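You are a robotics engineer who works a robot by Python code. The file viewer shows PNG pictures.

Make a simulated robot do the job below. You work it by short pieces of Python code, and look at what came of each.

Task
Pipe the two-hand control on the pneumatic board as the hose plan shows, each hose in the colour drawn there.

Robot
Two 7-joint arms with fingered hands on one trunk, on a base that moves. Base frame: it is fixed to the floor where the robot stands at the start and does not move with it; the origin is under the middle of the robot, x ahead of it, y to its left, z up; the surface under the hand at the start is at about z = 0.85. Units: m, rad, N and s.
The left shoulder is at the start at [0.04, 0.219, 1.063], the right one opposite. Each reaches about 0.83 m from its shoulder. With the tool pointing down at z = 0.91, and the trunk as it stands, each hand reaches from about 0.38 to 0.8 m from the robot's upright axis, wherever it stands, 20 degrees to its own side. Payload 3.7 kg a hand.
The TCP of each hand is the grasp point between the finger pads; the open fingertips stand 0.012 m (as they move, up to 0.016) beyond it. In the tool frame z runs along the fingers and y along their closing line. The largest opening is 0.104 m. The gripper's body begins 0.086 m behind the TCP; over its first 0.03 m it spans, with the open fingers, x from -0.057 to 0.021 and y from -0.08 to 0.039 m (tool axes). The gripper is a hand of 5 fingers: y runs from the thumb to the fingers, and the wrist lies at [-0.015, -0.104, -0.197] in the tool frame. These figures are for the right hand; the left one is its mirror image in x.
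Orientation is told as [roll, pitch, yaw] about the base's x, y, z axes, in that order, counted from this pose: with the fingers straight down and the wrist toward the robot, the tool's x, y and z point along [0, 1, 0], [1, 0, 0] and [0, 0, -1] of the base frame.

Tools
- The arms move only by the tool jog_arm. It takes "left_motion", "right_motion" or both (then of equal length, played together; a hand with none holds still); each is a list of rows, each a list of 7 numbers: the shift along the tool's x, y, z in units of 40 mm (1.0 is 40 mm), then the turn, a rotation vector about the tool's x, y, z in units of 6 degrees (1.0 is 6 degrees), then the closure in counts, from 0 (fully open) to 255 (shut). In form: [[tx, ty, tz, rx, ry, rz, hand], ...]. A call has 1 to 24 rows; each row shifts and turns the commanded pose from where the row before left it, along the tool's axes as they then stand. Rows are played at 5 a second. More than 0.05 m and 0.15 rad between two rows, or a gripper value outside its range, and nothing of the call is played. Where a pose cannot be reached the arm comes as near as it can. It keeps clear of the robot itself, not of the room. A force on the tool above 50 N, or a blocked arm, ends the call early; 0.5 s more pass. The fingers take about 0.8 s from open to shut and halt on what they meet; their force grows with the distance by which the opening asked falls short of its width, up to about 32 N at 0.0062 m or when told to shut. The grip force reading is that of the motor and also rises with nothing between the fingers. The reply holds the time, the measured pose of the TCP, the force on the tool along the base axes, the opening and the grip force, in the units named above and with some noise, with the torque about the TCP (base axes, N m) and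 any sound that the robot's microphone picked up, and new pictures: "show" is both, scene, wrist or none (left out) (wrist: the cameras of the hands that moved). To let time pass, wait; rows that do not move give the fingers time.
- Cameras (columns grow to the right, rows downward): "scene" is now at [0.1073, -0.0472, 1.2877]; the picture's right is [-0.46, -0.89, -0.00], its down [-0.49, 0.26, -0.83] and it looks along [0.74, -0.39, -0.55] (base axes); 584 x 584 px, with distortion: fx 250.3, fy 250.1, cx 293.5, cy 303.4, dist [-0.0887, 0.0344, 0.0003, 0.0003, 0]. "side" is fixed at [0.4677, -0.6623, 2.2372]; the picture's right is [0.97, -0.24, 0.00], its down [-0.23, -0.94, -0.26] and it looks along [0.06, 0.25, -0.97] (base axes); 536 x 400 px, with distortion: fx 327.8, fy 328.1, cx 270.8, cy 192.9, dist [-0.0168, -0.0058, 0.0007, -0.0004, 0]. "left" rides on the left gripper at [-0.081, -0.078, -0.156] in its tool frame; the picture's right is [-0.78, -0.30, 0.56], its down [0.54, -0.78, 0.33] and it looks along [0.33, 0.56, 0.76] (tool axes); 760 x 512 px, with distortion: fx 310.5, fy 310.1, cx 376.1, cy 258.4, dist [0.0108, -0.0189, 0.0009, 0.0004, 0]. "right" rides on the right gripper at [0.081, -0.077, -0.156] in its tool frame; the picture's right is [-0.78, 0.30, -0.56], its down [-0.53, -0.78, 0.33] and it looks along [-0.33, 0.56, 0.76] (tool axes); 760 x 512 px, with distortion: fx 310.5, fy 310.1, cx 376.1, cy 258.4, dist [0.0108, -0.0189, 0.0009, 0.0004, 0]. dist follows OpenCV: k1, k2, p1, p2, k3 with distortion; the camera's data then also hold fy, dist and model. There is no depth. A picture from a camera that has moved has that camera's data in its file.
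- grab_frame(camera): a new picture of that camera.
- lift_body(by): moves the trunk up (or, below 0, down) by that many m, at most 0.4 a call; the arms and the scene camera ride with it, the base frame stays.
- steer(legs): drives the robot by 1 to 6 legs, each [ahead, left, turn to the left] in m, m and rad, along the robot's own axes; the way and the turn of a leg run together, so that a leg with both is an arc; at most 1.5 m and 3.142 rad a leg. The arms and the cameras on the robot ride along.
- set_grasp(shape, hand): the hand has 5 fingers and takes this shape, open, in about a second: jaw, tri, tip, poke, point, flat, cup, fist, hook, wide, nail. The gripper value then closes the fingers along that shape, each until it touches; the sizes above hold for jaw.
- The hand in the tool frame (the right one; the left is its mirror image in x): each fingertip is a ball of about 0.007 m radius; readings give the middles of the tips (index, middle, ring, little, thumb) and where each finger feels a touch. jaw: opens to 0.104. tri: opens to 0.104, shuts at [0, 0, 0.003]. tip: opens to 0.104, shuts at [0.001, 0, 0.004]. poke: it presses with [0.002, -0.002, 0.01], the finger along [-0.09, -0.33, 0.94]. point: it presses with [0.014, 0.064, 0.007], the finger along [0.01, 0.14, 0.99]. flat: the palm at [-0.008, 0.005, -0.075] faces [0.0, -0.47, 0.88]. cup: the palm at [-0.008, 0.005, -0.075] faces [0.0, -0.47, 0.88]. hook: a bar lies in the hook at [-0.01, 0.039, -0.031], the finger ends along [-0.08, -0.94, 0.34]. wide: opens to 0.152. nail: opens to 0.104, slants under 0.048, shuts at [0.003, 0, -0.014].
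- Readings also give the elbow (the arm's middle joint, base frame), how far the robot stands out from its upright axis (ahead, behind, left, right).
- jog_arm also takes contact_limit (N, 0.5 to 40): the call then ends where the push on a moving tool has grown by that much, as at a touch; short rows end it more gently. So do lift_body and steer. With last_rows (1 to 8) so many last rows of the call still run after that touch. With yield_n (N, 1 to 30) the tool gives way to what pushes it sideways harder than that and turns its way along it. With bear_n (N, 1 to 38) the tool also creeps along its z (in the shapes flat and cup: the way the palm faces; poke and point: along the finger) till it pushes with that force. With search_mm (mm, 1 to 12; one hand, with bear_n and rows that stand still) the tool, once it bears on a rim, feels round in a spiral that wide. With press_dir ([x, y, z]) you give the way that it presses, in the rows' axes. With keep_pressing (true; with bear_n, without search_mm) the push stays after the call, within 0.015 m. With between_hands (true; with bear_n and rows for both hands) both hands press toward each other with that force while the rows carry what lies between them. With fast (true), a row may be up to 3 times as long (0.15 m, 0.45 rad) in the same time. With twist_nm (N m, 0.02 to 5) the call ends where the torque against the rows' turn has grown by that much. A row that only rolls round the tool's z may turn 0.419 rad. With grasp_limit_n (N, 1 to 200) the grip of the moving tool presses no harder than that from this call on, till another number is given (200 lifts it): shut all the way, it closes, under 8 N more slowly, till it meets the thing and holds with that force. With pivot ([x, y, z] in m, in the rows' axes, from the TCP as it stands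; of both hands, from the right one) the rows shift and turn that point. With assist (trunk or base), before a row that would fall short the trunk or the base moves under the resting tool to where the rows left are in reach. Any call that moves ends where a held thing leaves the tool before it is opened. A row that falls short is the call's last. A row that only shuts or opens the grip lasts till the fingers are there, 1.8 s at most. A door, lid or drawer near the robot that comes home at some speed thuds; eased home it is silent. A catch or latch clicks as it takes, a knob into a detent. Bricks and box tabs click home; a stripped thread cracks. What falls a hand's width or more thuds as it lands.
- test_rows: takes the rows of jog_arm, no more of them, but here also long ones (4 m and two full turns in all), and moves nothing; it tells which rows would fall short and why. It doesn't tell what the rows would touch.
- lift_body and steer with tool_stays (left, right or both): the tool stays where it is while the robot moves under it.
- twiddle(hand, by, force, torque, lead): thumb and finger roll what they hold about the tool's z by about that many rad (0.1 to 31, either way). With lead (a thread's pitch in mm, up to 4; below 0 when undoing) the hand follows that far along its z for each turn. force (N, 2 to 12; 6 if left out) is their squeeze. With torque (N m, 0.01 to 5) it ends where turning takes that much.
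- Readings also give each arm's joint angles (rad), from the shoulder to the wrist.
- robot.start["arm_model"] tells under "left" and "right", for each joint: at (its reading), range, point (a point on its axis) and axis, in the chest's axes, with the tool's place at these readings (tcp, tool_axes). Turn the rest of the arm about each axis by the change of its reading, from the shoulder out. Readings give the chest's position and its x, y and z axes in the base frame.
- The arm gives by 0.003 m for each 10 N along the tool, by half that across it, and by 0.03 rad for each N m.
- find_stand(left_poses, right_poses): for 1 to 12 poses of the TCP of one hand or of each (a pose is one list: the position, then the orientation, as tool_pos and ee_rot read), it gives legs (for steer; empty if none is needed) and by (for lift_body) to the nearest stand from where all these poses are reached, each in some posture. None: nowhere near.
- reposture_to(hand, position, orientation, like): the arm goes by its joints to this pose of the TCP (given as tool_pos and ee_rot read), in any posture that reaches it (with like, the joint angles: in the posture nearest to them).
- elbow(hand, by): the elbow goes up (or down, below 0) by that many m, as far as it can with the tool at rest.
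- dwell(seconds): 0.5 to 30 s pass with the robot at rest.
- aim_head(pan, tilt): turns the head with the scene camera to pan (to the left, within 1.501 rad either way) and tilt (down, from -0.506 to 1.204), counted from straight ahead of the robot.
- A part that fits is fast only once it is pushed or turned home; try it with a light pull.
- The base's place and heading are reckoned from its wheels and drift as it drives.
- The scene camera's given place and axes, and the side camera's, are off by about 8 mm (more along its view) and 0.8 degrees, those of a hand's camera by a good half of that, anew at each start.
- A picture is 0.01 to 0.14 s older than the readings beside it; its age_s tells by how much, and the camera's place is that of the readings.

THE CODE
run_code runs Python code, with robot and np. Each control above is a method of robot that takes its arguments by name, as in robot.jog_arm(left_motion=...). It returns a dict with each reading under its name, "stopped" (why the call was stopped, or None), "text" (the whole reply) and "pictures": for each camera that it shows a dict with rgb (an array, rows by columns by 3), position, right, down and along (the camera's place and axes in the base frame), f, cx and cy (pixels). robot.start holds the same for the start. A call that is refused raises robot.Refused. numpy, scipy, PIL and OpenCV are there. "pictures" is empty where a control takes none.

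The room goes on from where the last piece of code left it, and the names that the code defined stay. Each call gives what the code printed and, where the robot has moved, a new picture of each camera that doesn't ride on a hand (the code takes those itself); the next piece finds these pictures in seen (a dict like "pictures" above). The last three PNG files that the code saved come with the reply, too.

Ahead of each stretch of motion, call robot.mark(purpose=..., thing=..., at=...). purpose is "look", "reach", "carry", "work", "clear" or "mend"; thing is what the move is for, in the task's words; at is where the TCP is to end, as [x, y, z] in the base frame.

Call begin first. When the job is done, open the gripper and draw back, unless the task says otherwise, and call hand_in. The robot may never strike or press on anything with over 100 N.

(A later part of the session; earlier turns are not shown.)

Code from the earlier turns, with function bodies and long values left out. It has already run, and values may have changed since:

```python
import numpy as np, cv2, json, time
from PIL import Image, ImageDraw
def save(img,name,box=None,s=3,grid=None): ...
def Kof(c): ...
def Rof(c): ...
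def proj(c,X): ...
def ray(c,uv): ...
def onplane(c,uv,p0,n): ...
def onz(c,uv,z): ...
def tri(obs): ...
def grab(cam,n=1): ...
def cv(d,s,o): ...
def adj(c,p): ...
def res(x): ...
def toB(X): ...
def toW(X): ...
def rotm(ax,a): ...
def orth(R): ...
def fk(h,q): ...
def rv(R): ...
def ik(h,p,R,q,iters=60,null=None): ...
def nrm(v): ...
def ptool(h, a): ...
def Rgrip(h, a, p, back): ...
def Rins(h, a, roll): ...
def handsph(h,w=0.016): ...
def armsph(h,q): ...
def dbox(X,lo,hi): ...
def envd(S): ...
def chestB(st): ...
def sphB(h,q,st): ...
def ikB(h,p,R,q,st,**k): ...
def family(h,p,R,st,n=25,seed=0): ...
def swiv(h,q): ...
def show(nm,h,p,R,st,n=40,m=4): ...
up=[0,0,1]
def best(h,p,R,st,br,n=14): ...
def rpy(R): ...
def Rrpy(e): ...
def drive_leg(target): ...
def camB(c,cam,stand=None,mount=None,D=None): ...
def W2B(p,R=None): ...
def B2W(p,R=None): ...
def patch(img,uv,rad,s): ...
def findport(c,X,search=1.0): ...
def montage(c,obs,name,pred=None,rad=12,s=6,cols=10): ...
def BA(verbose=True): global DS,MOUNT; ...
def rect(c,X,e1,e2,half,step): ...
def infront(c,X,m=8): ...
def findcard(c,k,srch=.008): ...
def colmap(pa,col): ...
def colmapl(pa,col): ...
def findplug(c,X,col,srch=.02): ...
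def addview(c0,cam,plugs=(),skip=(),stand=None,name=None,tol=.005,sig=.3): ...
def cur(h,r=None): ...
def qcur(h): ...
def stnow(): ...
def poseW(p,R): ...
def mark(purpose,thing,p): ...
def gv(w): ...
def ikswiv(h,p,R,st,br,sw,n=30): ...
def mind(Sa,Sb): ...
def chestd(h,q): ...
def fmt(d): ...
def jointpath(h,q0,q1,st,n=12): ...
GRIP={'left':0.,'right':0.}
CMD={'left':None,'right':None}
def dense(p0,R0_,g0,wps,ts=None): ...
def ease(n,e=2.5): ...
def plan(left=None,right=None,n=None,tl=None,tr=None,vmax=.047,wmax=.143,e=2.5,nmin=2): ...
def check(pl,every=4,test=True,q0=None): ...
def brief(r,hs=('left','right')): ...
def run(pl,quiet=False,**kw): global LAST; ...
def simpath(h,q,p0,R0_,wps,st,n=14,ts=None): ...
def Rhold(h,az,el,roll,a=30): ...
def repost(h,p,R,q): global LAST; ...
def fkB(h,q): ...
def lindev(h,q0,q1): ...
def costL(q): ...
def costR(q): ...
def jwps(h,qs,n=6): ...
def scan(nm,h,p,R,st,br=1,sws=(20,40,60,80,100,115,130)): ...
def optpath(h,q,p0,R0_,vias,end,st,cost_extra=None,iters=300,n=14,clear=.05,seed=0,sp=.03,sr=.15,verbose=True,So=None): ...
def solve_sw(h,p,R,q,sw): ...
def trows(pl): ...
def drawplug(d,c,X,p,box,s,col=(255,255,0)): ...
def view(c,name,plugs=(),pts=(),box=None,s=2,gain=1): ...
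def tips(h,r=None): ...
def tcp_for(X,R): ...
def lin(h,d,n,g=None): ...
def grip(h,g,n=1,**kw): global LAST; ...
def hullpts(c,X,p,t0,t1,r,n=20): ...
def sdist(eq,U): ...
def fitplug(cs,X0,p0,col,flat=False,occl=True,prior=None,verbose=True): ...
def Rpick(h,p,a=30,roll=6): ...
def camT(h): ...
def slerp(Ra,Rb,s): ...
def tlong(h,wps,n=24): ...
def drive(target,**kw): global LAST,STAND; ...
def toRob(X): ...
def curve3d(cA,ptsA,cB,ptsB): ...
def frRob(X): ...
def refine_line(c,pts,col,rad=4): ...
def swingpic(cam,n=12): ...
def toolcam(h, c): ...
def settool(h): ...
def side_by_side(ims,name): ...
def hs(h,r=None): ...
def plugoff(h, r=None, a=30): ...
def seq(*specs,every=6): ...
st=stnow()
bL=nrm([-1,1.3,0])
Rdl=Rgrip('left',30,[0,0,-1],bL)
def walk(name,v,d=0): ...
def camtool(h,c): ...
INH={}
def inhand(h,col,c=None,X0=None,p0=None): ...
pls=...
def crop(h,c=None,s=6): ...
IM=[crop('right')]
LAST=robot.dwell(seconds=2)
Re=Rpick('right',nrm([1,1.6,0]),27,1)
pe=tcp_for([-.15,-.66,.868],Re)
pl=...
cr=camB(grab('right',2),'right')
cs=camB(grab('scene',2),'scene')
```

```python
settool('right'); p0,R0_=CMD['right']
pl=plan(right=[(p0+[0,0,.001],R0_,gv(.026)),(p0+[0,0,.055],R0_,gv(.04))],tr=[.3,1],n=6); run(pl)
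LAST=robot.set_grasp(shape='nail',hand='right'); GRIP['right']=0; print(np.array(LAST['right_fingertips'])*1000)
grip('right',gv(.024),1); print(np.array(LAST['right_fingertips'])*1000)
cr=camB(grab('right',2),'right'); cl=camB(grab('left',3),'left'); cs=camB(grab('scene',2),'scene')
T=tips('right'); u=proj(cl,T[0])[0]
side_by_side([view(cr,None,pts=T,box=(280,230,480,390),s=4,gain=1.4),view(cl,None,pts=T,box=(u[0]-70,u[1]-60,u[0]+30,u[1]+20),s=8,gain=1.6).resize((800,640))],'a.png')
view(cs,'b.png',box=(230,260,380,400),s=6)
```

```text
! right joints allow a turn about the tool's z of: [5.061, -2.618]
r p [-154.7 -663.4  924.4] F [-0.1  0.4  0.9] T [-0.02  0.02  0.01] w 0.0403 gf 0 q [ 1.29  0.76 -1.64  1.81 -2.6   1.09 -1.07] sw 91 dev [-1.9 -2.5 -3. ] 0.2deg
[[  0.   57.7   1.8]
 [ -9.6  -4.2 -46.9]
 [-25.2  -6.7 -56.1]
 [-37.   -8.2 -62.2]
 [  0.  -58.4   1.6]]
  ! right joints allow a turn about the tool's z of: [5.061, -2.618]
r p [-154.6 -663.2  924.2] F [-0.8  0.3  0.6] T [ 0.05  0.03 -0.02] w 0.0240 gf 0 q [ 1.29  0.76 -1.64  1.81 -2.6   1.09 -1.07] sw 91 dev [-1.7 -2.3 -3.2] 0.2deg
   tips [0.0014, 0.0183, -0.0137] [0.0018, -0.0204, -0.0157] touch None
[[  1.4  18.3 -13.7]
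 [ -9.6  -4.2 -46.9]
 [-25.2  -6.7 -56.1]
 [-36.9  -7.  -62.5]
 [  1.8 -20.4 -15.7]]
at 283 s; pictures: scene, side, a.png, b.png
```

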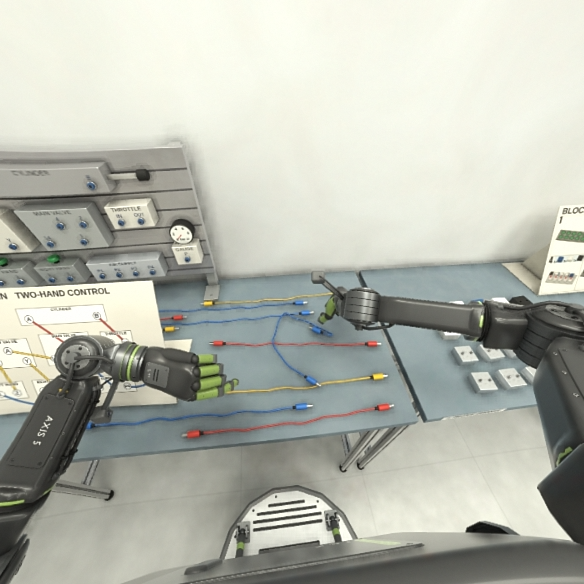

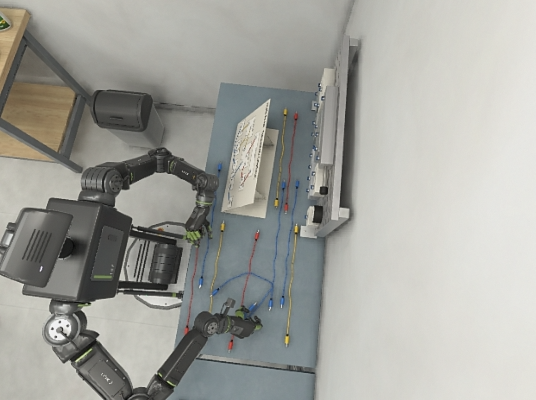

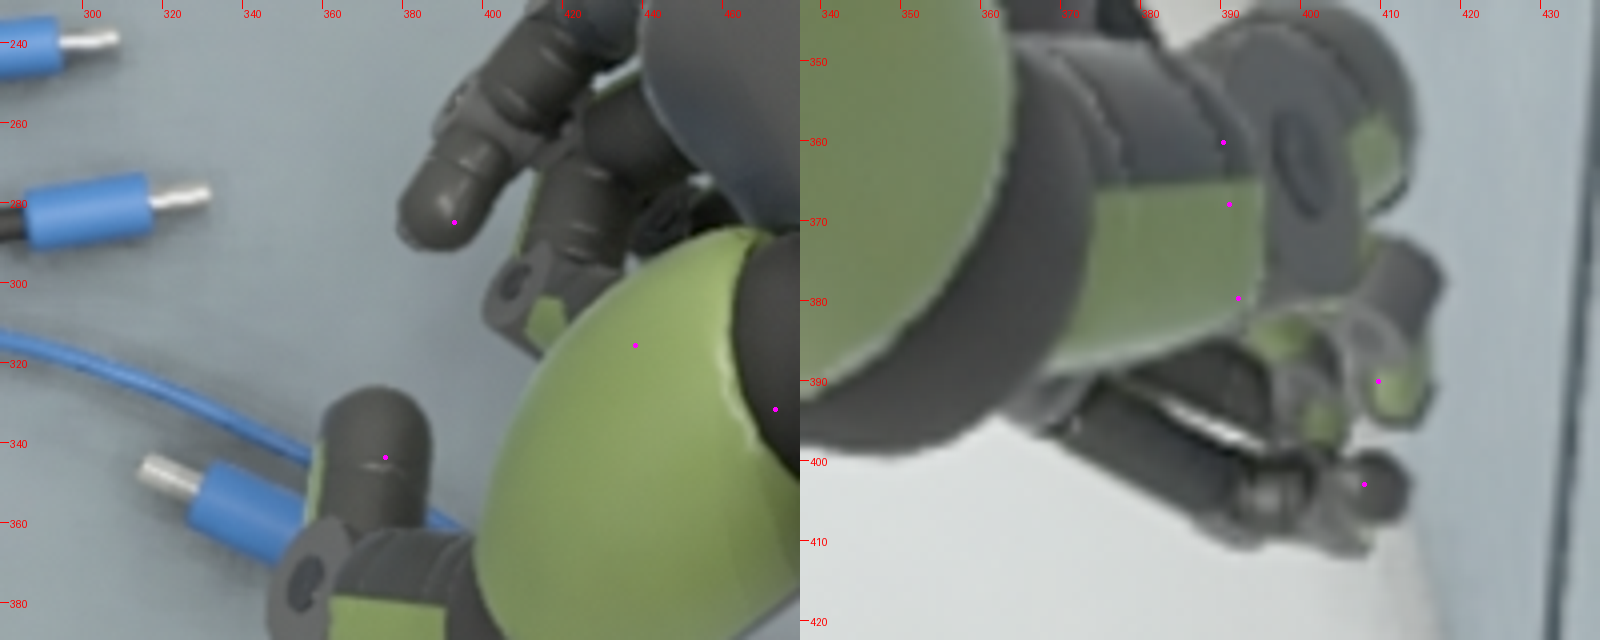

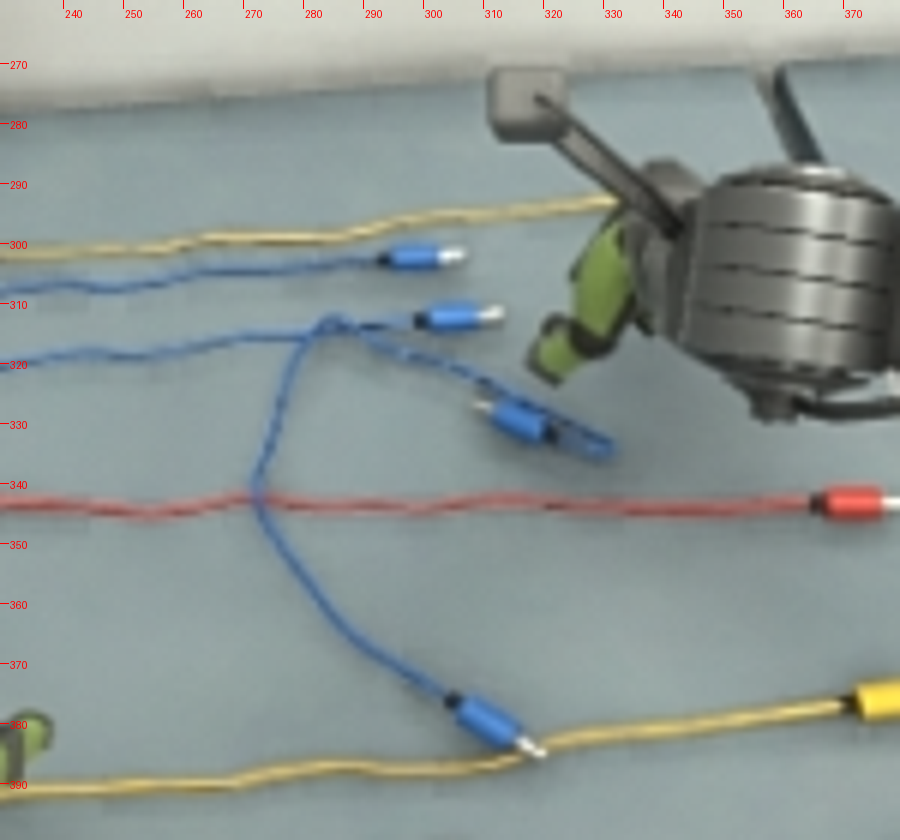

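```python
csd=camB(grab('side',3),'side')
XA,pA=fitplug([cs,cl],onz(cs,[311,380],.857),[-.7,-.7,0],'b',flat=True,occl=False)
print(np.degrees(np.arctan2(pA[1],pA[0])))
u=proj(cl,XA)[0]
side_by_side([view(cs,None,plugs=[(XA,pA)],box=(290,360,340,400),s=14),view(cl,None,plugs=[(XA,pA)],box=(int(u[0])-25,int(u[1])-20,int(u[0])+25,int(u[1])+20),s=14)],'a.png')
RpL=Rpick('left',pA,28,1); preL=tcp_for(XA,RpL)+[0,0,.045]
CMD['left']=cur('left'); p0,R0_=CMD['left']
pl=plan(left=[(np.array([-.33,-.54,.97]),slerp(R0_,RpL,.7),gv(.026)),(preL,RpL,gv(.026))]); Q=check(pl,3)
```

```text
plug [-318.5 -610.8  857. ] [-0.496 -0.868 -0.   ] rms 0.22
-119.7614452780064
rows 17
   3 l [-0.36 -0.44  1.01] [ 0.21  0.59 -0.21  2.13 -1.42  1.3   1.61] sw 38
   6 l [-0.35 -0.47  1.  ] [ 0.26  0.54 -0.32  2.17 -1.68  1.18  2.13] sw 36
   9 l [-0.34 -0.51  0.98] [ 0.31  0.42 -0.43  2.17 -2.02  1.2   2.66] sw 31
   12 l [-0.33 -0.55  0.97] [ 0.26  0.06 -0.37  2.1  -2.4   1.47  2.96] sw 9
   15 l [-0.32 -0.59  0.92] [ 0.15 -0.27 -0.24  1.92 -2.73  1.54  2.94] sw -14
   17 l [-0.32 -0.61  0.91] [ 0.16 -0.35 -0.16  1.8  -2.73  1.53  2.94] sw -20
left card 0.088 gus 0.091 board 0.307 table 0.030 wall 0.350 other 0.080 chest -0.065 -err -0.045 lim 0.028
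["left hand would fall short: row 14, 15, 16, 17 (row 14: the arm would meet the robot's body; short by 0.007 m and 0.035 rad; another posture of the arm reaches the last pose; with assist the robot looks for a place from which the rows are in reach)"]
at 283 s; pictures: scene, side, a.png
```

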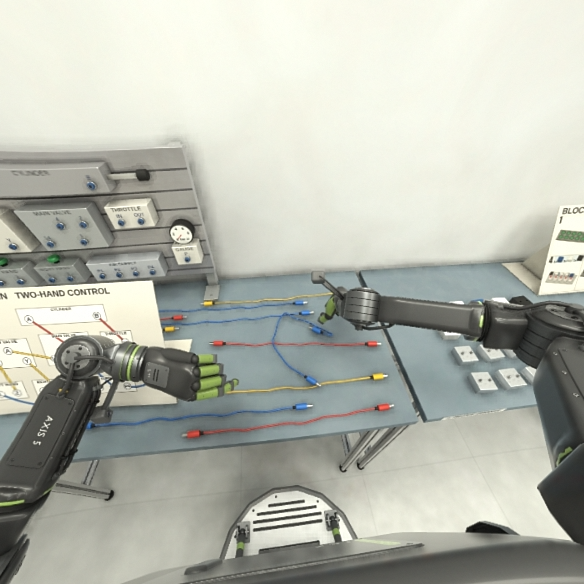

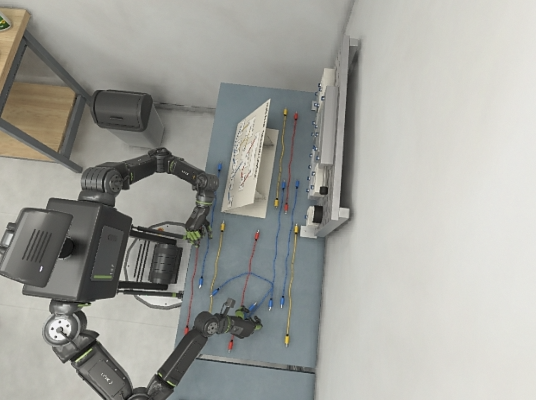

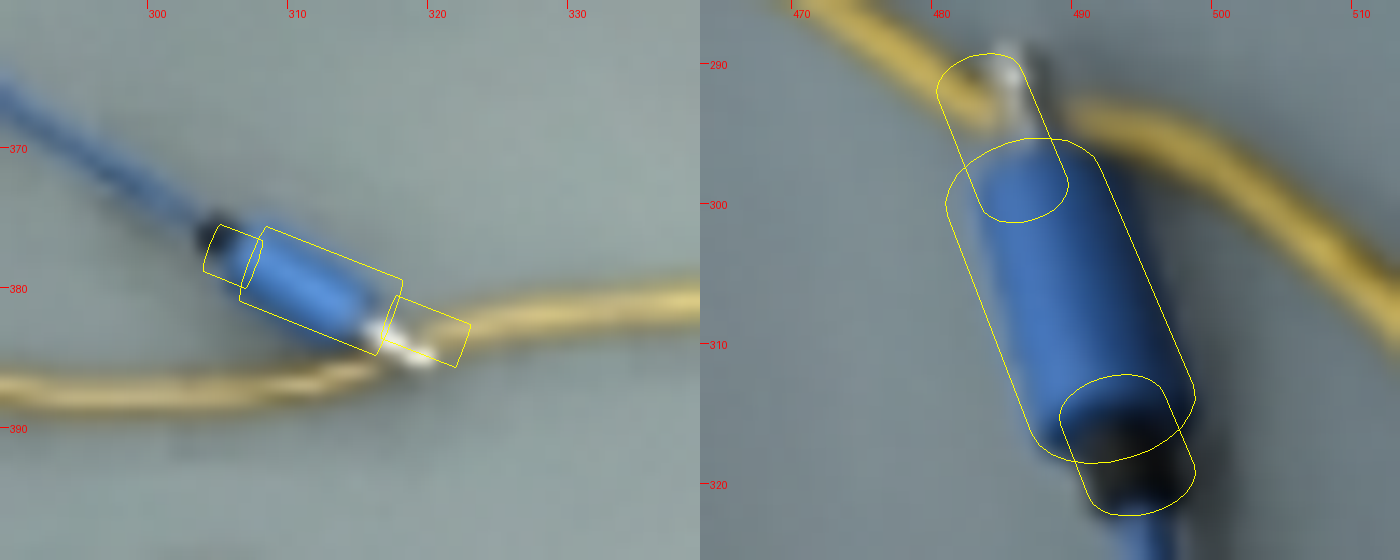

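```python
def topview(c,X,half=.05,z=None,px=8000,gain=1.3,pts=(),name=None):
    X=np.array([X[0],X[1],.853 if z is None else z]); im=rect(c,X,np.array([0,-1.,0]),np.array([-1.,0,0]),half,1/px)
    im=Image.fromarray(np.clip(255*(np.clip(im,0,255)/255)**(1/gain),0,255).astype(np.uint8)); d=ImageDraw.Draw(im); m=(im.width-1)/2
    for k in np.arange(np.ceil((X[1]-half)*100),(X[1]+half)*100): u=m-(k/100-X[1])*px; d.line([u,0,u,8],fill=(255,0,0)); d.text((u+2,8),'%d'%(k*10),fill=(255,0,0))
    for k in np.arange(np.ceil((X[0]-half)*100),(X[0]+half)*100): v=m-(k/100-X[0])*px; d.line([0,v,8,v],fill=(255,0,0)); d.text((10,v-4),'%d'%(k*10),fill=(255,0,0))
    for P in pts:
        u=m-(P[1]-X[1])*px; v=m-(P[0]-X[0])*px; r=.007*px; d.ellipse([u-r,v-r,u+r,v+r],outline=(255,255,0))
    if name: im.save(name)
    return im
XB,pB_=fitplug([cs,cr],onz(cs,[316,329],.857),[.55,.83,0],'b',flat=True)
print(np.degrees(np.arctan2(pB_[1],pB_[0])))
e=np.cross(pB_,up); eA=np.cross(nrm([-.6,-.8,0]),up)
side_by_side([topview(cr,XB,pts=[XB+e*.017,XB-e*.017],px=6000),topview(cs,XB,pts=[XB+e*.017,XB-e*.017],px=6000),topview(cs,XA,pts=[XA+eA*.017,XA-eA*.017],px=6000)],'a.png')
```

```text
plug [-160.4 -648.3  857. ] [0.607 0.795 0.   ] rms 0.17
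52.659488924769214
at 283 s; pictures: a.png
```

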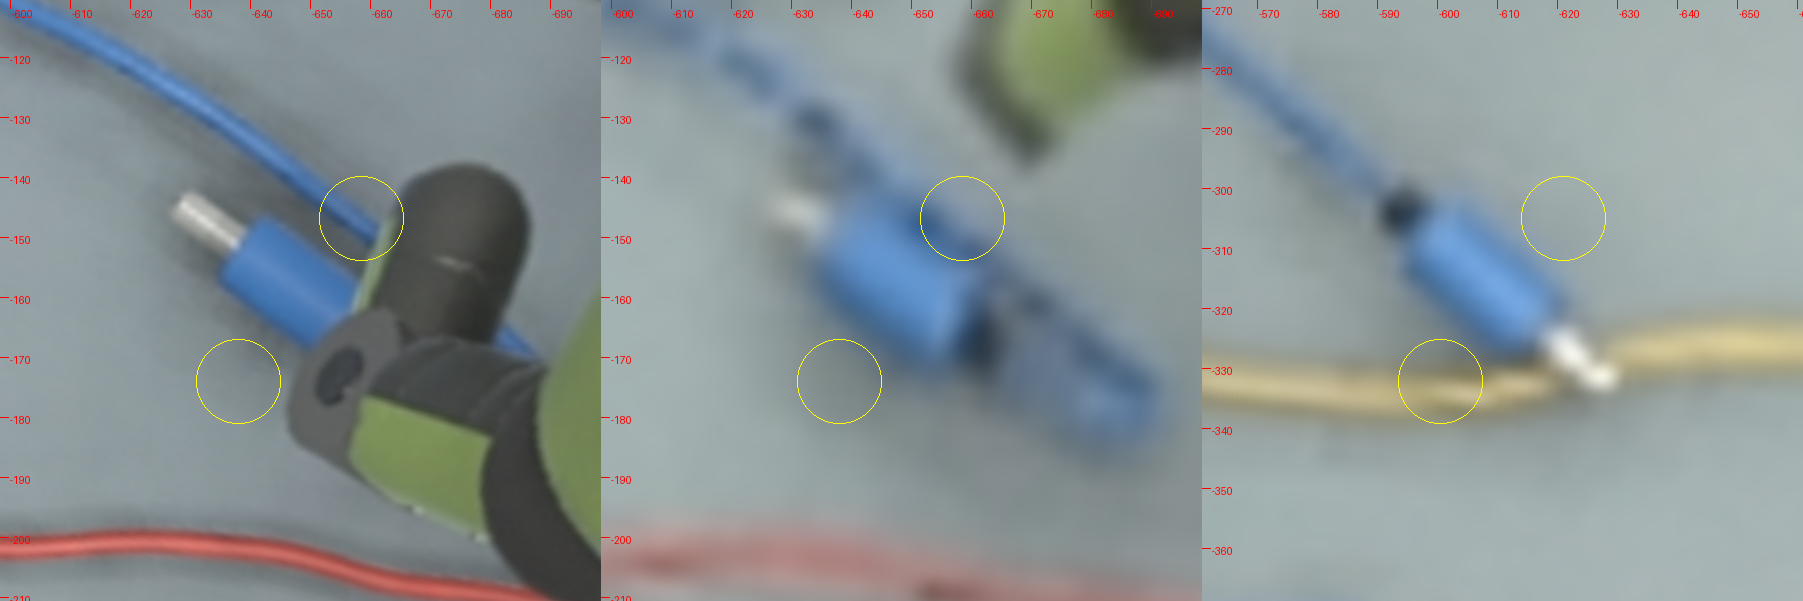

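```python
fr=[camB(grab('scene',1),'scene') for i in range(6)]
ims=[np.array(view(f,None,box=(270,300,345,350),s=8)) for f in fr]
Image.fromarray(np.vstack([np.hstack(ims[:3]),np.hstack(ims[3:])])).save('a.png')
cr=camB(grab('right',1),'right'); cl=camB(grab('left',1),'left')
side_by_side([view(cr,None,box=(120,180,480,460),s=2.5,gain=1.2),view(cl,None,box=(380,270,560,480),s=3.3333,gain=1.2).resize((600,700))],'b.png')
```

```text
at 283 s; pictures: a.png, b.png
```

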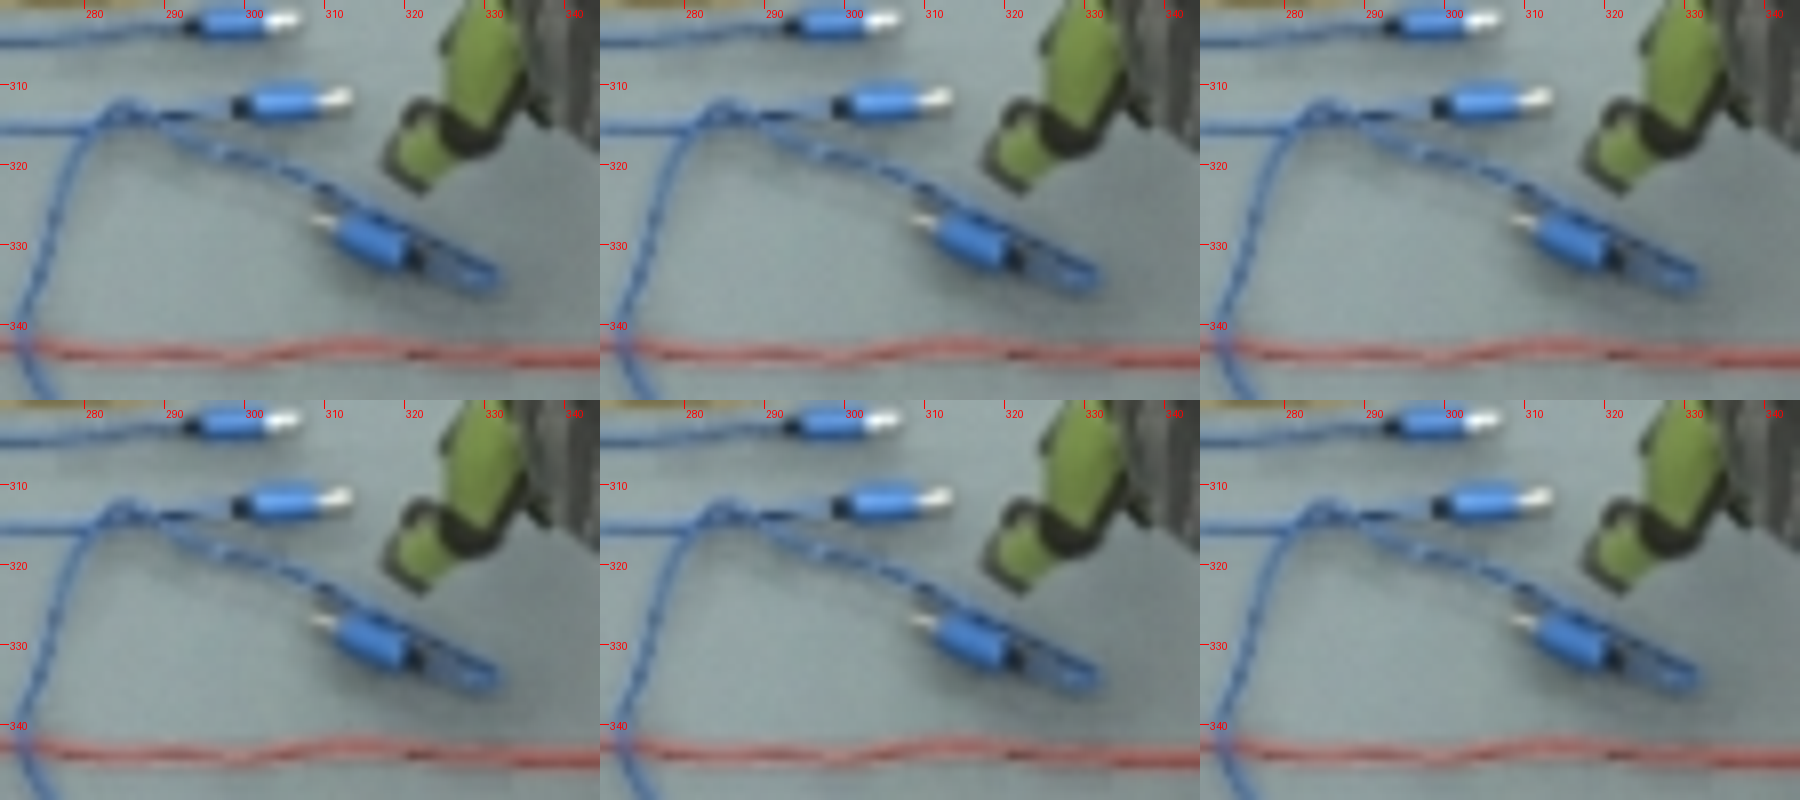

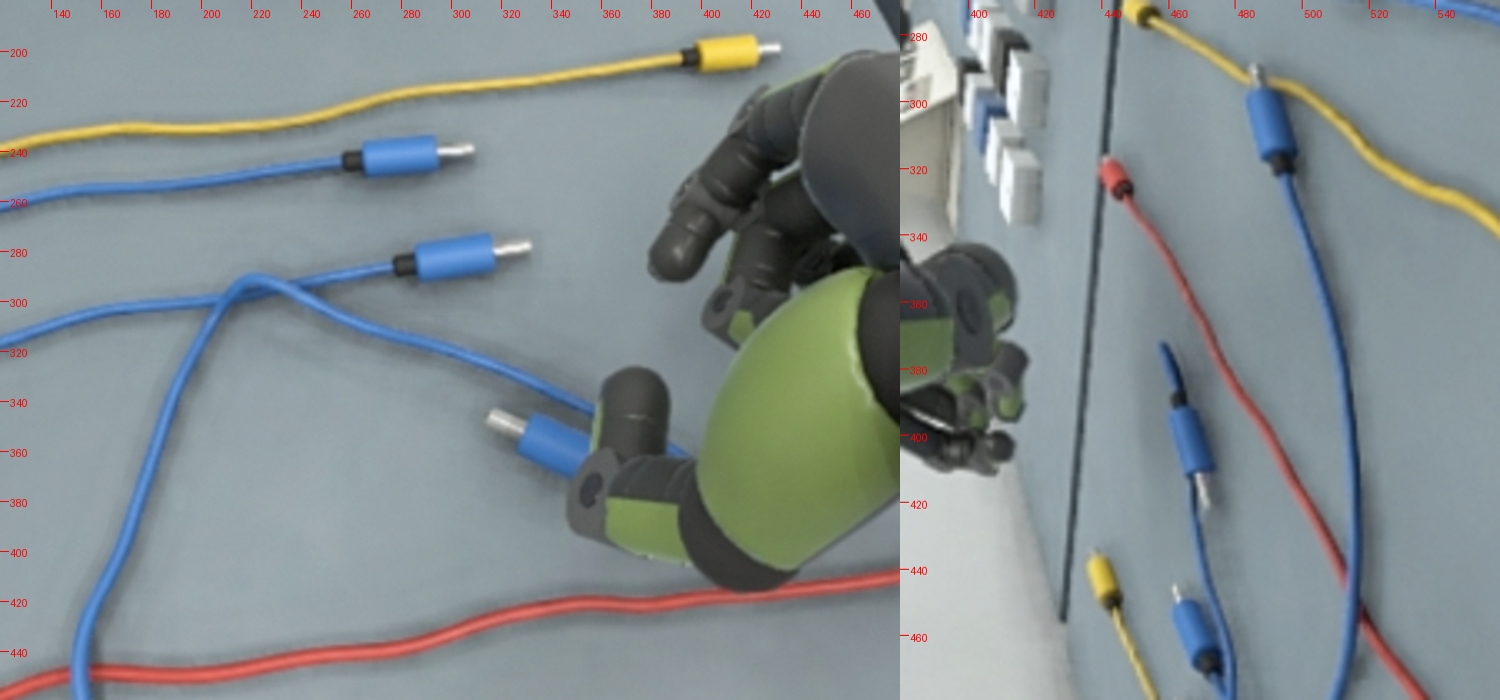

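```python
H1=tri([(cr,[300,321]),(cs,[305,321.3])]); print(H1)
ph=nrm([np.cos(np.radians(55)),np.sin(np.radians(55)),0]); e=np.cross(ph,up)
def Rt(a): return Rpick('right',ph,a,0)
Xg=np.array([XB[0],XB[1],.8615])
A0=Xg+ph*.042-e*.010
w=[(tcp_for(A0+[0,0,.025],Rt(22)),Rt(22),gv(.012)),(tcp_for(A0,Rt(20)),Rt(20),gv(.012))]
w2=[(tcp_for(Xg+ph*.036+e*.003,Rt(20)),Rt(20),gv(.026)),(tcp_for(Xg+e*.002,Rt(20)),Rt(20),gv(.026))]
w3=[(tcp_for(Xg,Rt(42)),Rt(42))]
CMD['right']=toolcam('right',grab('right'))
pls=seq(dict(right=w,n=7),dict(right=w2,n=8),dict(right=w3,n=5),every=8)
topview(cr,XB+ph*.02,half=.06,z=.856,pts=[A0+e*.013,A0-e*.013,Xg+e*.022,Xg-e*.018],px=6000,name='a.png')
```

```text
[-0.121 -0.619  0.852]
rows 7
   7 r [-0.15 -0.61  0.87] [ 1.22  0.49 -1.69  1.58 -2.65  1.22 -1.01] sw 90
right card 0.240 gus 0.302 board 0.277 table 0.003 wall 0.227 other 0.145 chest 0.147 -err -0.000 lim 0.213
['every row is in reach']
rows 8
   8 r [-0.16 -0.65  0.87] [ 1.22  0.62 -1.7   1.69 -2.67  1.19 -1.01] sw 92
right card 0.242 gus 0.304 board 0.277 table 0.003 wall 0.219 other 0.148 chest 0.147 -err -0.000 lim 0.193
rows 5
   5 r [-0.16 -0.65  0.86] [ 0.96  0.82 -1.43  1.72 -2.78  0.81 -0.98] sw 85
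right card 0.286 gus 0.347 board 0.323 table 0.003 wall 0.235 other 0.182 chest 0.159 -err -0.049 lim 0.080
at 283 s; pictures: scene, side, a.png
```

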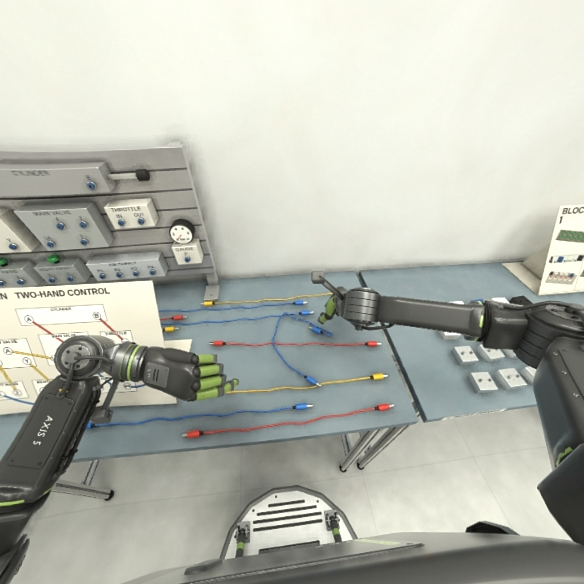

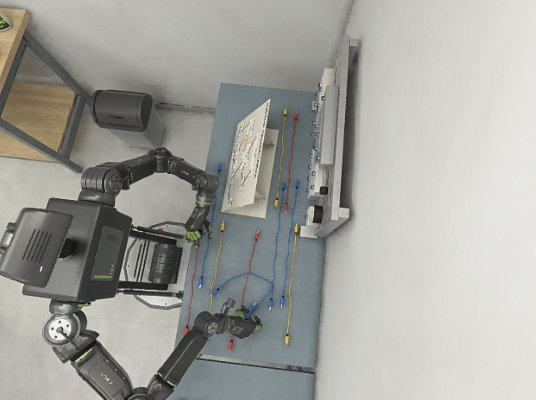

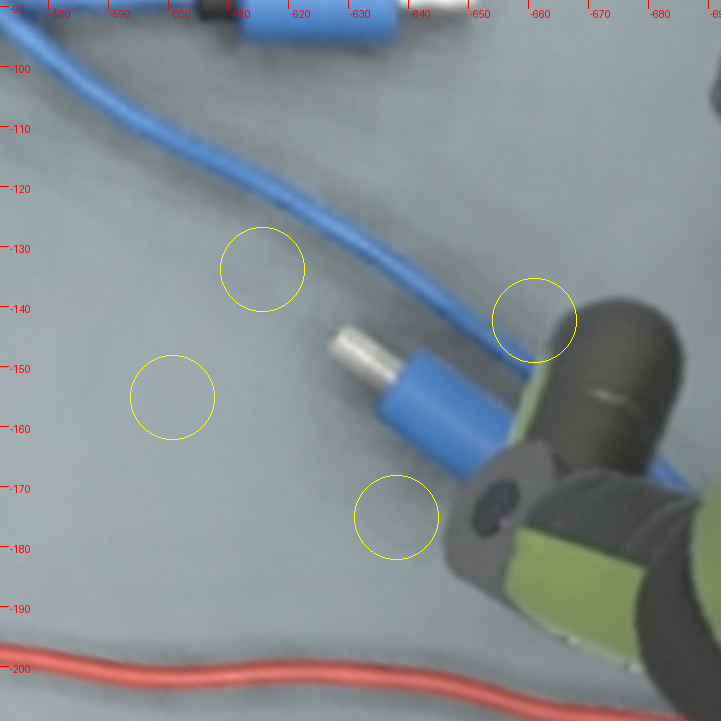

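```python
ph=nrm([np.cos(np.radians(57)),np.sin(np.radians(57)),0]); e=np.cross(ph,up)
Xg=np.array([XB[0],XB[1],.861])
mark('mend','blue hose',tcp_for(Xg,Rt(20)))
LAST=robot.set_grasp(shape='tip',hand='right'); GRIP['right']=0
settool('right')
pl=plan(right=[(tcp_for(Xg+[0,0,.04],Rt(22)),Rt(22),gv(.026)),(tcp_for(Xg+[0,0,.014],Rt(20)),Rt(20),gv(.026))],n=6); run(pl)
cr=settool('right'); cr=camB(grab('right',2),'right')
X2,p2=fitplug([cr],XB,pB_,'b',flat=True)
pt_,Rt_=CMD['right']; T=pt_+np.array(LAST['right_fingertips'])@Rt_.T
topview(cr,X2,half=.045,z=.856,pts=[T[0],T[4]],px=7000,name='a.png')
q=qcur('right')
for a in (20,25,30,35,40,42):
    q,er=ikB('right',tcp_for(Xg,Rt(a)),Rt(a),q,st); print(a,q.round(2),round(er,4),'%.0f'%swiv('right',q))
```

```text
! right joints allow a turn about the tool's z of: [5.411, -2.443]
r p [-159.6 -649.5  876.3] F [ 0.1 -0.5 -0.1] T [ 0.   -0.01  0.02] w 0.0298 gf 4 q [ 1.24  0.64 -1.69  1.72 -2.65  1.19 -1.04] sw 91 dev [ 1.5 -0.1 -2.5] 0.4deg
plug [-159.4 -649.9  857. ] [ 0.583  0.812 -0.   ] rms 0.08
20 [ 1.22  0.64 -1.7   1.7  -2.67  1.16 -1.04] 0.0 92
25 [ 1.18  0.68 -1.69  1.73 -2.74  1.09 -0.97] 0.0 91
30 [ 1.14  0.72 -1.67  1.75 -2.83  1.02 -0.9 ] 0.0 91
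35 [ 1.38  0.69 -2.    1.75 -2.83  0.89 -0.61] 0.0121 106
40 [ 0.71  0.77 -1.1   1.74 -2.83  0.91 -1.21] 0.0314 72
42 [ 0.51  0.75 -0.87  1.74 -2.83  0.83 -1.36] 0.0515 64
at 286 s; pictures: scene, side, a.png
```

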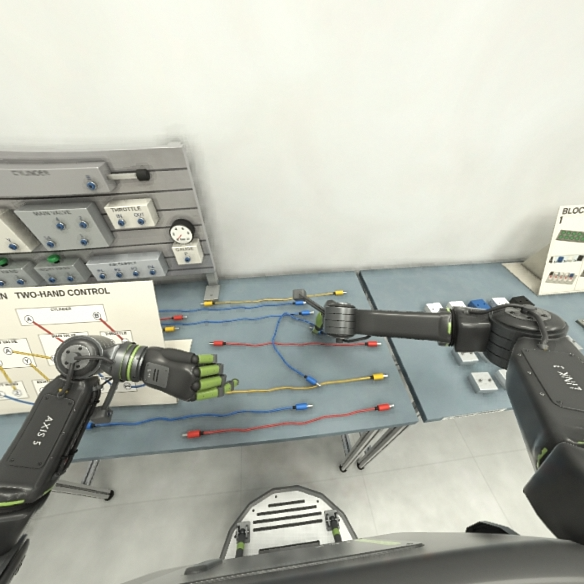

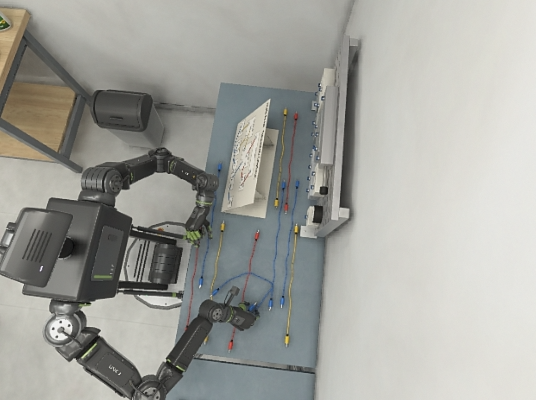

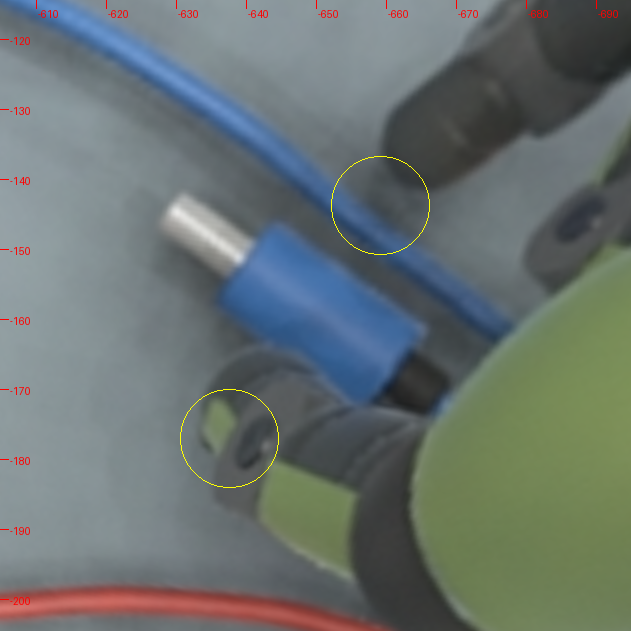

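```python
Xg=np.array([X2[0],X2[1],.8605])
pl=plan(right=[(tcp_for(Xg,Rt(20)),Rt(20),gv(.026))],n=3); run(pl,contact_limit=3); print(hs('right'))
dn=(Rt(20).T@[0,0,-1]).tolist()
grip('right',255,1,grasp_limit_n=2,bear_n=3,press_dir=dn)
settool('right'); print('tip z',(CMD['right'][0]+np.array(LAST['right_fingertips'])[[0,4]]@CMD['right'][1].T)[:,2])
def both(s=10):
    cl=camB(grab('left',2),'left'); u=proj(cl,tips('right')[[0,4]].mean(0))[0].round()
    return np.vstack([np.array(crop('right',s=5)),np.array(view(cl,None,box=(u[0]-25,u[1]-25,u[0]+25,u[1]+25),s=s,gain=1.6))])
IM=[both()]
run(lin('right',[0,0,.016],2)); print(hs('right')); IM.append(both())
LAST=robot.dwell(seconds=6); print(hs('right')); IM.append(both())
LAST=robot.dwell(seconds=6); print(hs('right')); IM.append(both())
side_by_side(IM,'a.png')
```

```text
! right joints allow a turn about the tool's z of: [5.585, -2.443]
r p [-160.2 -649.8  862.9] F [-0.4 -0.1 -0.2] T [0.02 0.02 0.01] w 0.0273 gf 0 q [ 1.22  0.62 -1.7   1.68 -2.66  1.16 -1.05] sw 92 dev [-0.1  1.2 -1.4] 0.4deg
w 27.3 gf 0.0 idx [ 0.9 20.1  4. ] th [ -0.3 -21.3   3.4] touch None
  ! right joints allow a turn about the tool's z of: [5.585, -2.443]
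r p [-159.9 -650.1  862.6] F [-1.2 -0.3  3.6] T [-0.03  0.03  0.04] w 0.0078 gf 2 q [ 1.22  0.62 -1.7   1.68 -2.66  1.16 -1.05] sw 92 dev [ 0.2  0.9 -1.7] 0.3deg
   tips [0.0008, 0.0123, 0.0054] [0.0002, -0.0136, 0.0019] touch [[0.0002, 0.0069, 0.0046], None, None, None, [-0.0019, -0.0098, 0.007]]
tip z [0.858 0.861]
  ! right joints allow a turn about the tool's z of: [5.585, -2.443]
r p [-160.  -651.1  877.1] F [-0.   1.2  0.2] T [-0.    0.01  0.02] w 0.0077 gf 3 q [ 1.24  0.64 -1.69  1.71 -2.64  1.18 -1.06] sw 91 dev [-0.5 -1.7 -1.9] 0.3deg
w 7.7 gf 2.7 idx [ 0.8 12.3  5.4] th [  0.2 -13.6   1.9] touch [[1.5, 6.0, 4.3], None, None, None, [-0.6, -7.1, 2.9]]
w 7.7 gf 1.3 idx [ 0.8 12.3  5.4] th [  0.2 -13.6   1.9] touch [[1.4, 6.1, 3.8], None, None, None, [-0.2, -7.2, 3.0]]
w 7.7 gf 2.4 idx [ 0.8 12.3  5.4] th [  0.2 -13.6   1.9] touch [[1.0, 6.4, 4.5], None, None, None, [-0.9, -7.8, 2.7]]
at 301 s; pictures: scene, side, a.png
```

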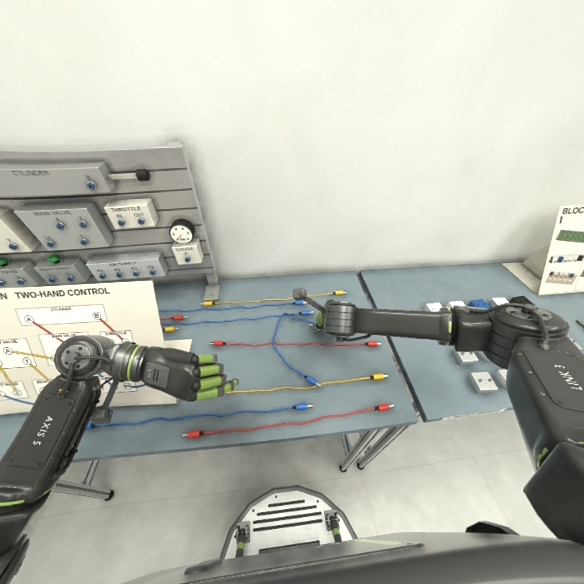

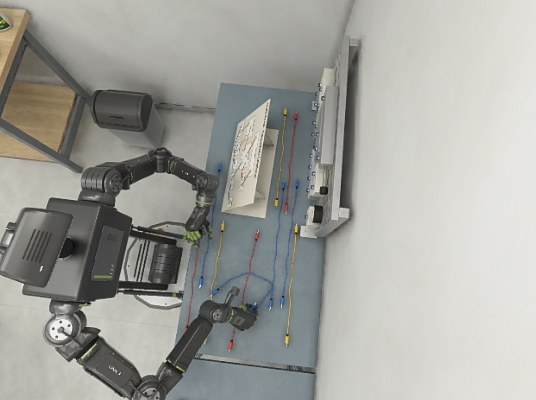

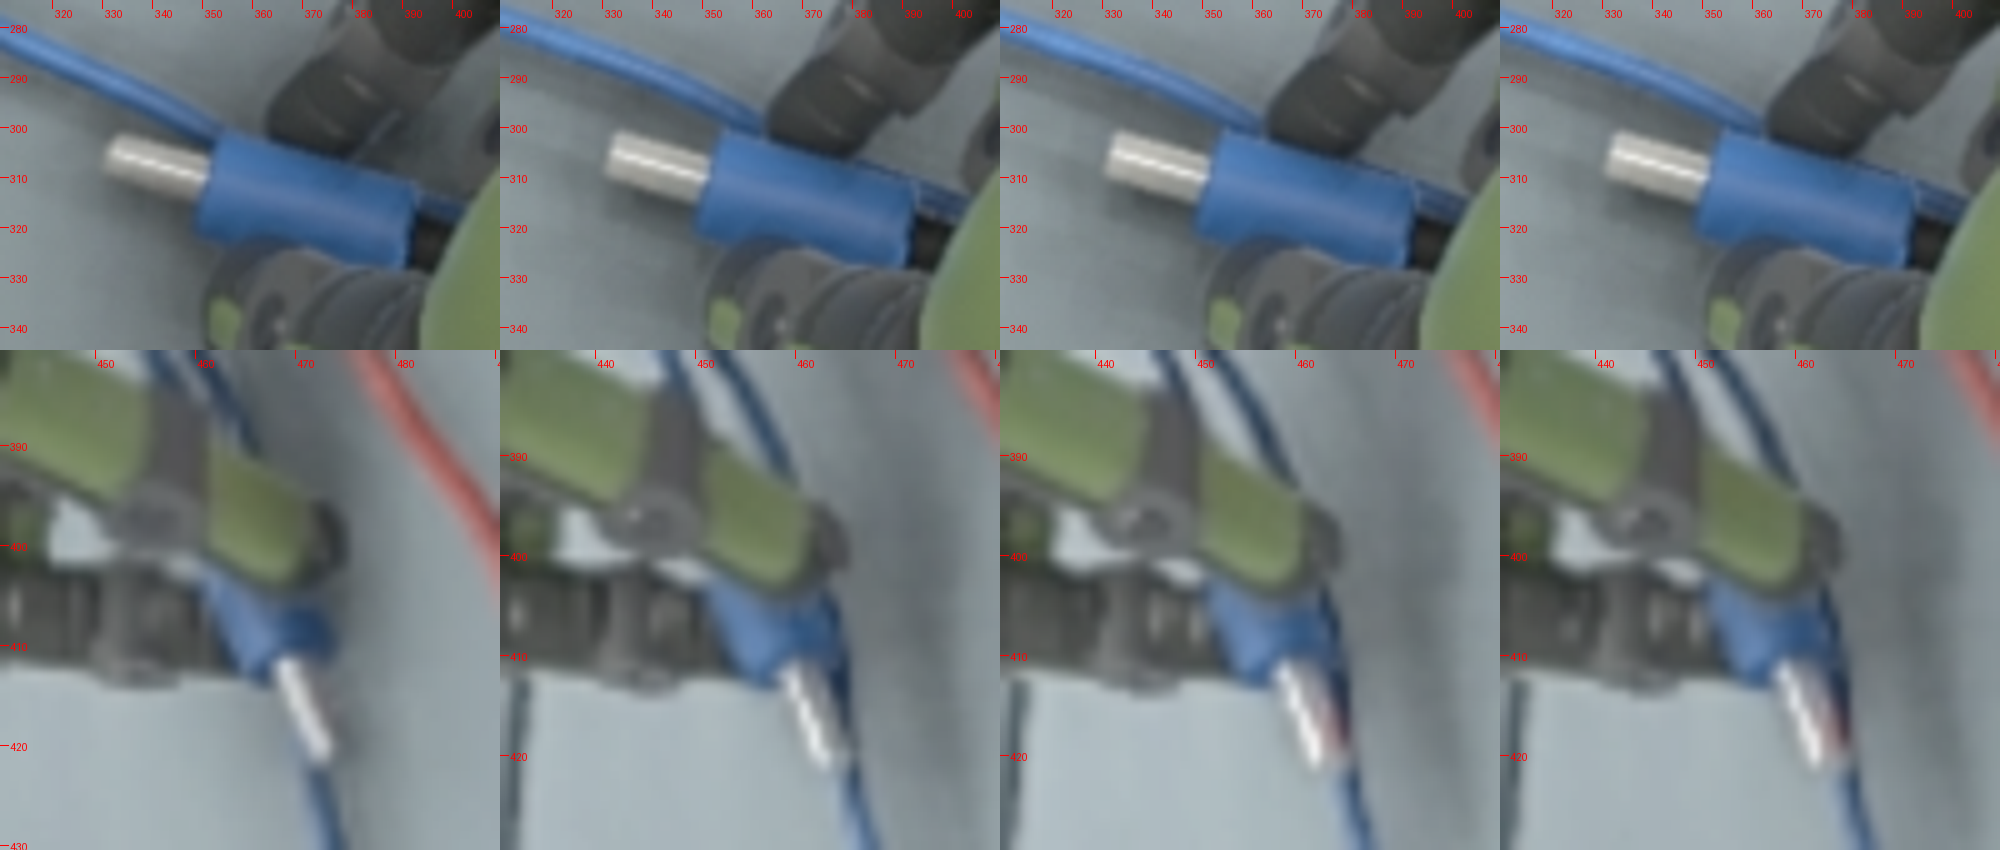

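```python
c=grab('right',3); ct=camtool('right',c); pt_,Rt_=toolcam('right',c); CMD['right']=(pt_,Rt_); cr=camB(c,'right'); cl=camB(grab('left',3),'left'); cs=camB(grab('scene',3),'scene')
REF={'right':c}
for nm,uvs in dict(tip=([330.5,304.5],[463,421]),base=([350.5,310],[459.3,411.5])).items():
    X=tri([(cr,uvs[0]),(cl,uvs[1])]); print(nm,X,(Rt_.T@(X-pt_)*1000).round(1), proj(cl,X)[0]-uvs[1],proj(cr,X)[0]-uvs[0])
im=inhand('right','b',c,p0=ptool('right',25)); X,p=INH['right']; XBw=pt_+Rt_@X; u=proj(cl,XBw)[0].round(); us=proj(cs,XBw)[0].round()
side_by_side([im,view(cl,None,plugs=[(XBw,Rt_@p)],box=(u[0]-25,u[1]-20,u[0]+25,u[1]+20),s=10,gain=1.5),view(cs,None,plugs=[(XBw,Rt_@p)],box=(us[0]-25,us[1]-20,us[0]+25,us[1]+20),s=10,gain=1.5)],'a.png')
```

```text
tip [-0.146 -0.63   0.868] [19.9 -0.6 17.3] [-0.134  1.61 ] [2.086 2.462]
base [-0.152 -0.641  0.87 ] [ 8.5  0.2 10.9] [-0.063  1.645] [2.241 2.55 ]
  inhand r [ 2.1 -0.6 -1.8] a 25 yaw -4 ahead -0.8 out -5.7 w 7.7 gf 2.4 idx [ 0.8 12.3  5.4] th [  0.2 -13.6   1.9] touch [[1.0, 6.4, 4.5], None, None, None, [-0.9, -7.8, 2.7]]
at 301 s; pictures: a.png
```

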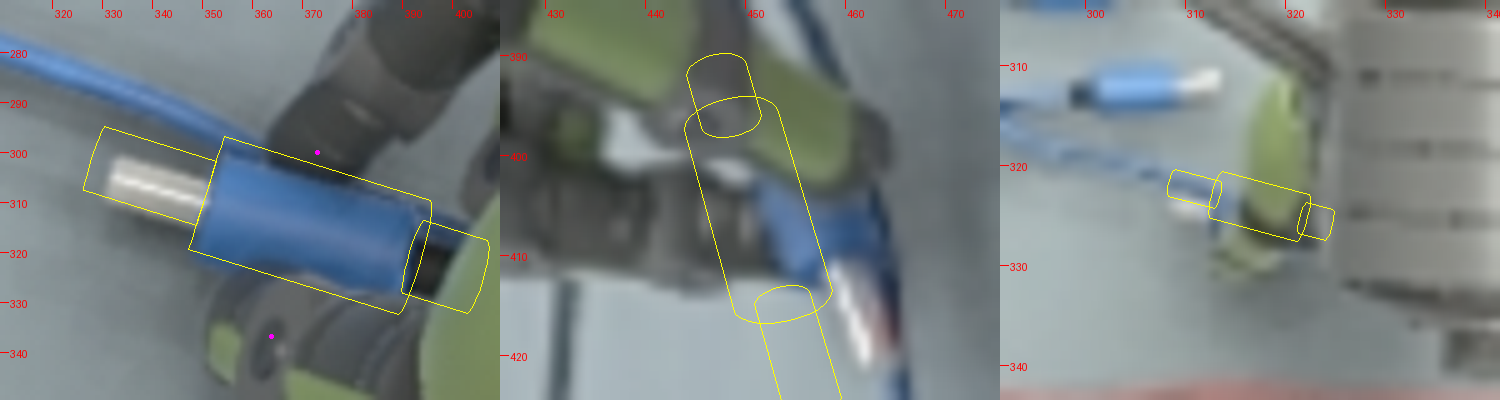

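```python
pc=np.array([-.26,-.52,1.335]); pd=np.array([-.26,-.52,1.415])
CMD['left']=cur('left'); Dg=np.array([-.275,-.55,.935]); pre=Dg+bL*.085
pls=seq(dict(right=[(np.array([-.17,-.63,.96]),Rhold('right',62,5,0)),(np.array([-.225,-.56,1.15]),Rhold('right',70,32,0)),(pc,Rhold('right',68,52,0))],n=20),
        dict(right=[(pd,Rhold('right',66,55,0))],left=[(pre,Rdl,gv(.036))],n=12),every=10)
mark('carry','blue hose',pd)
IM=[crop('right',REF['right'],5)]
if run(pls[0],grasp_limit_n=3):
    print(hs('right')); IM.append(crop('right',grab('right'),5))
    mark('reach','blue hose, second plug',pre)
    run(pls[1]); print(hs('right')); IM.append(crop('right',grab('right'),5))
side_by_side(IM,'a.png')
cl=camB(swingpic('left',4),'left'); cs=camB(swingpic('scene',3),'scene')
side_by_side([view(cl,None,box=(320,230,520,410),s=4,gain=1.3),view(cs,None,box=(240,290,340,380),s=8)],'b.png')
```

```text
rows 20
   10 r [-0.21 -0.58  1.1 ] [ 1.33  0.92 -1.43  2.2  -2.65  0.94 -0.84] sw 84
   20 r [-0.26 -0.52  1.34] [ 1.59  0.76 -1.11  2.32 -2.51  1.16 -0.5 ] sw 77
right card 0.265 gus 0.351 board 0.309 table 0.022 wall 0.240 other 0.181 chest 0.130 -err -0.000 lim 0.178
['every row is in reach']
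rows 12
   10 l [-0.33 -0.48  0.94] [ 0.24  0.47 -0.35  1.94 -1.56  1.36  0.91] sw 34
   10 r [-0.26 -0.52  1.41] [ 1.74  0.7  -1.04  2.21 -2.38  1.22 -0.52] sw 77
   12 l [-0.33 -0.48  0.94] [ 0.24  0.45 -0.37  1.92 -1.59  1.35  0.86] sw 33
   12 r [-0.26 -0.52  1.42] [ 1.76  0.69 -1.04  2.2  -2.36  1.23 -0.52] sw 77
left card 0.034 gus 0.041 board 0.295 table 0.074 wall 0.402 other 0.262 chest 0.119 -err -0.000 lim 0.431
right card 0.320 gus 0.453 board 0.315 table 0.336 wall 0.345 other 0.262 chest 0.127 -err -0.000 lim 0.198
  ! right joints allow a turn about the tool's z of: [6.283, -0.349]
r p [-260.7 -519.8 1336.7] F [-0.2  0.3 -0.5] T [0.03 0.01 0.01] w 0.0059 gf 3 q [ 1.58  0.75 -1.1   2.31 -2.5   1.16 -0.51] sw 77 dev [-0.7  0.2  1.7] 0.4deg
w 5.9 gf 3.0 idx [ 1.1 10.8  4.5] th [  0.6 -12.6   3.3] touch [[0.5, 5.9, 4.1], None, None, None, [-0.1, -6.5, 3.3]]
  ! left joints allow a turn about the tool's z of: [2.269, -2.269]
  ! right joints allow a turn about the tool's z of: [6.283, -3.316]
l p [-327.2 -483.5  933.9] F [-0.4 -0.4 -0.8] T [0.01 0.   0.02] w 0.0355 gf 0 q [ 0.25  0.46 -0.37  1.92 -1.57  1.34  0.86] sw 34 dev [-0.4 -0.9 -1.1] 0.1deg
r p [-259.3 -521.7 1413.3] F [-0.   0.3 -0.9] T [0.   0.02 0.01] w 0.0059 gf 3 q [ 1.75  0.69 -1.03  2.19 -2.37  1.22 -0.53] sw 76 dev [ 0.7 -1.7 -1.7] 0.3deg
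w 5.9 gf 3.0 idx [ 1.1 10.8  4.5] th [  0.6 -12.6   3.3] touch [[1.1, 6.8, 4.5], None, None, None, [-0.2, -6.5, 4.5]]
at 314 s; pictures: scene, side, a.png, b.png
```

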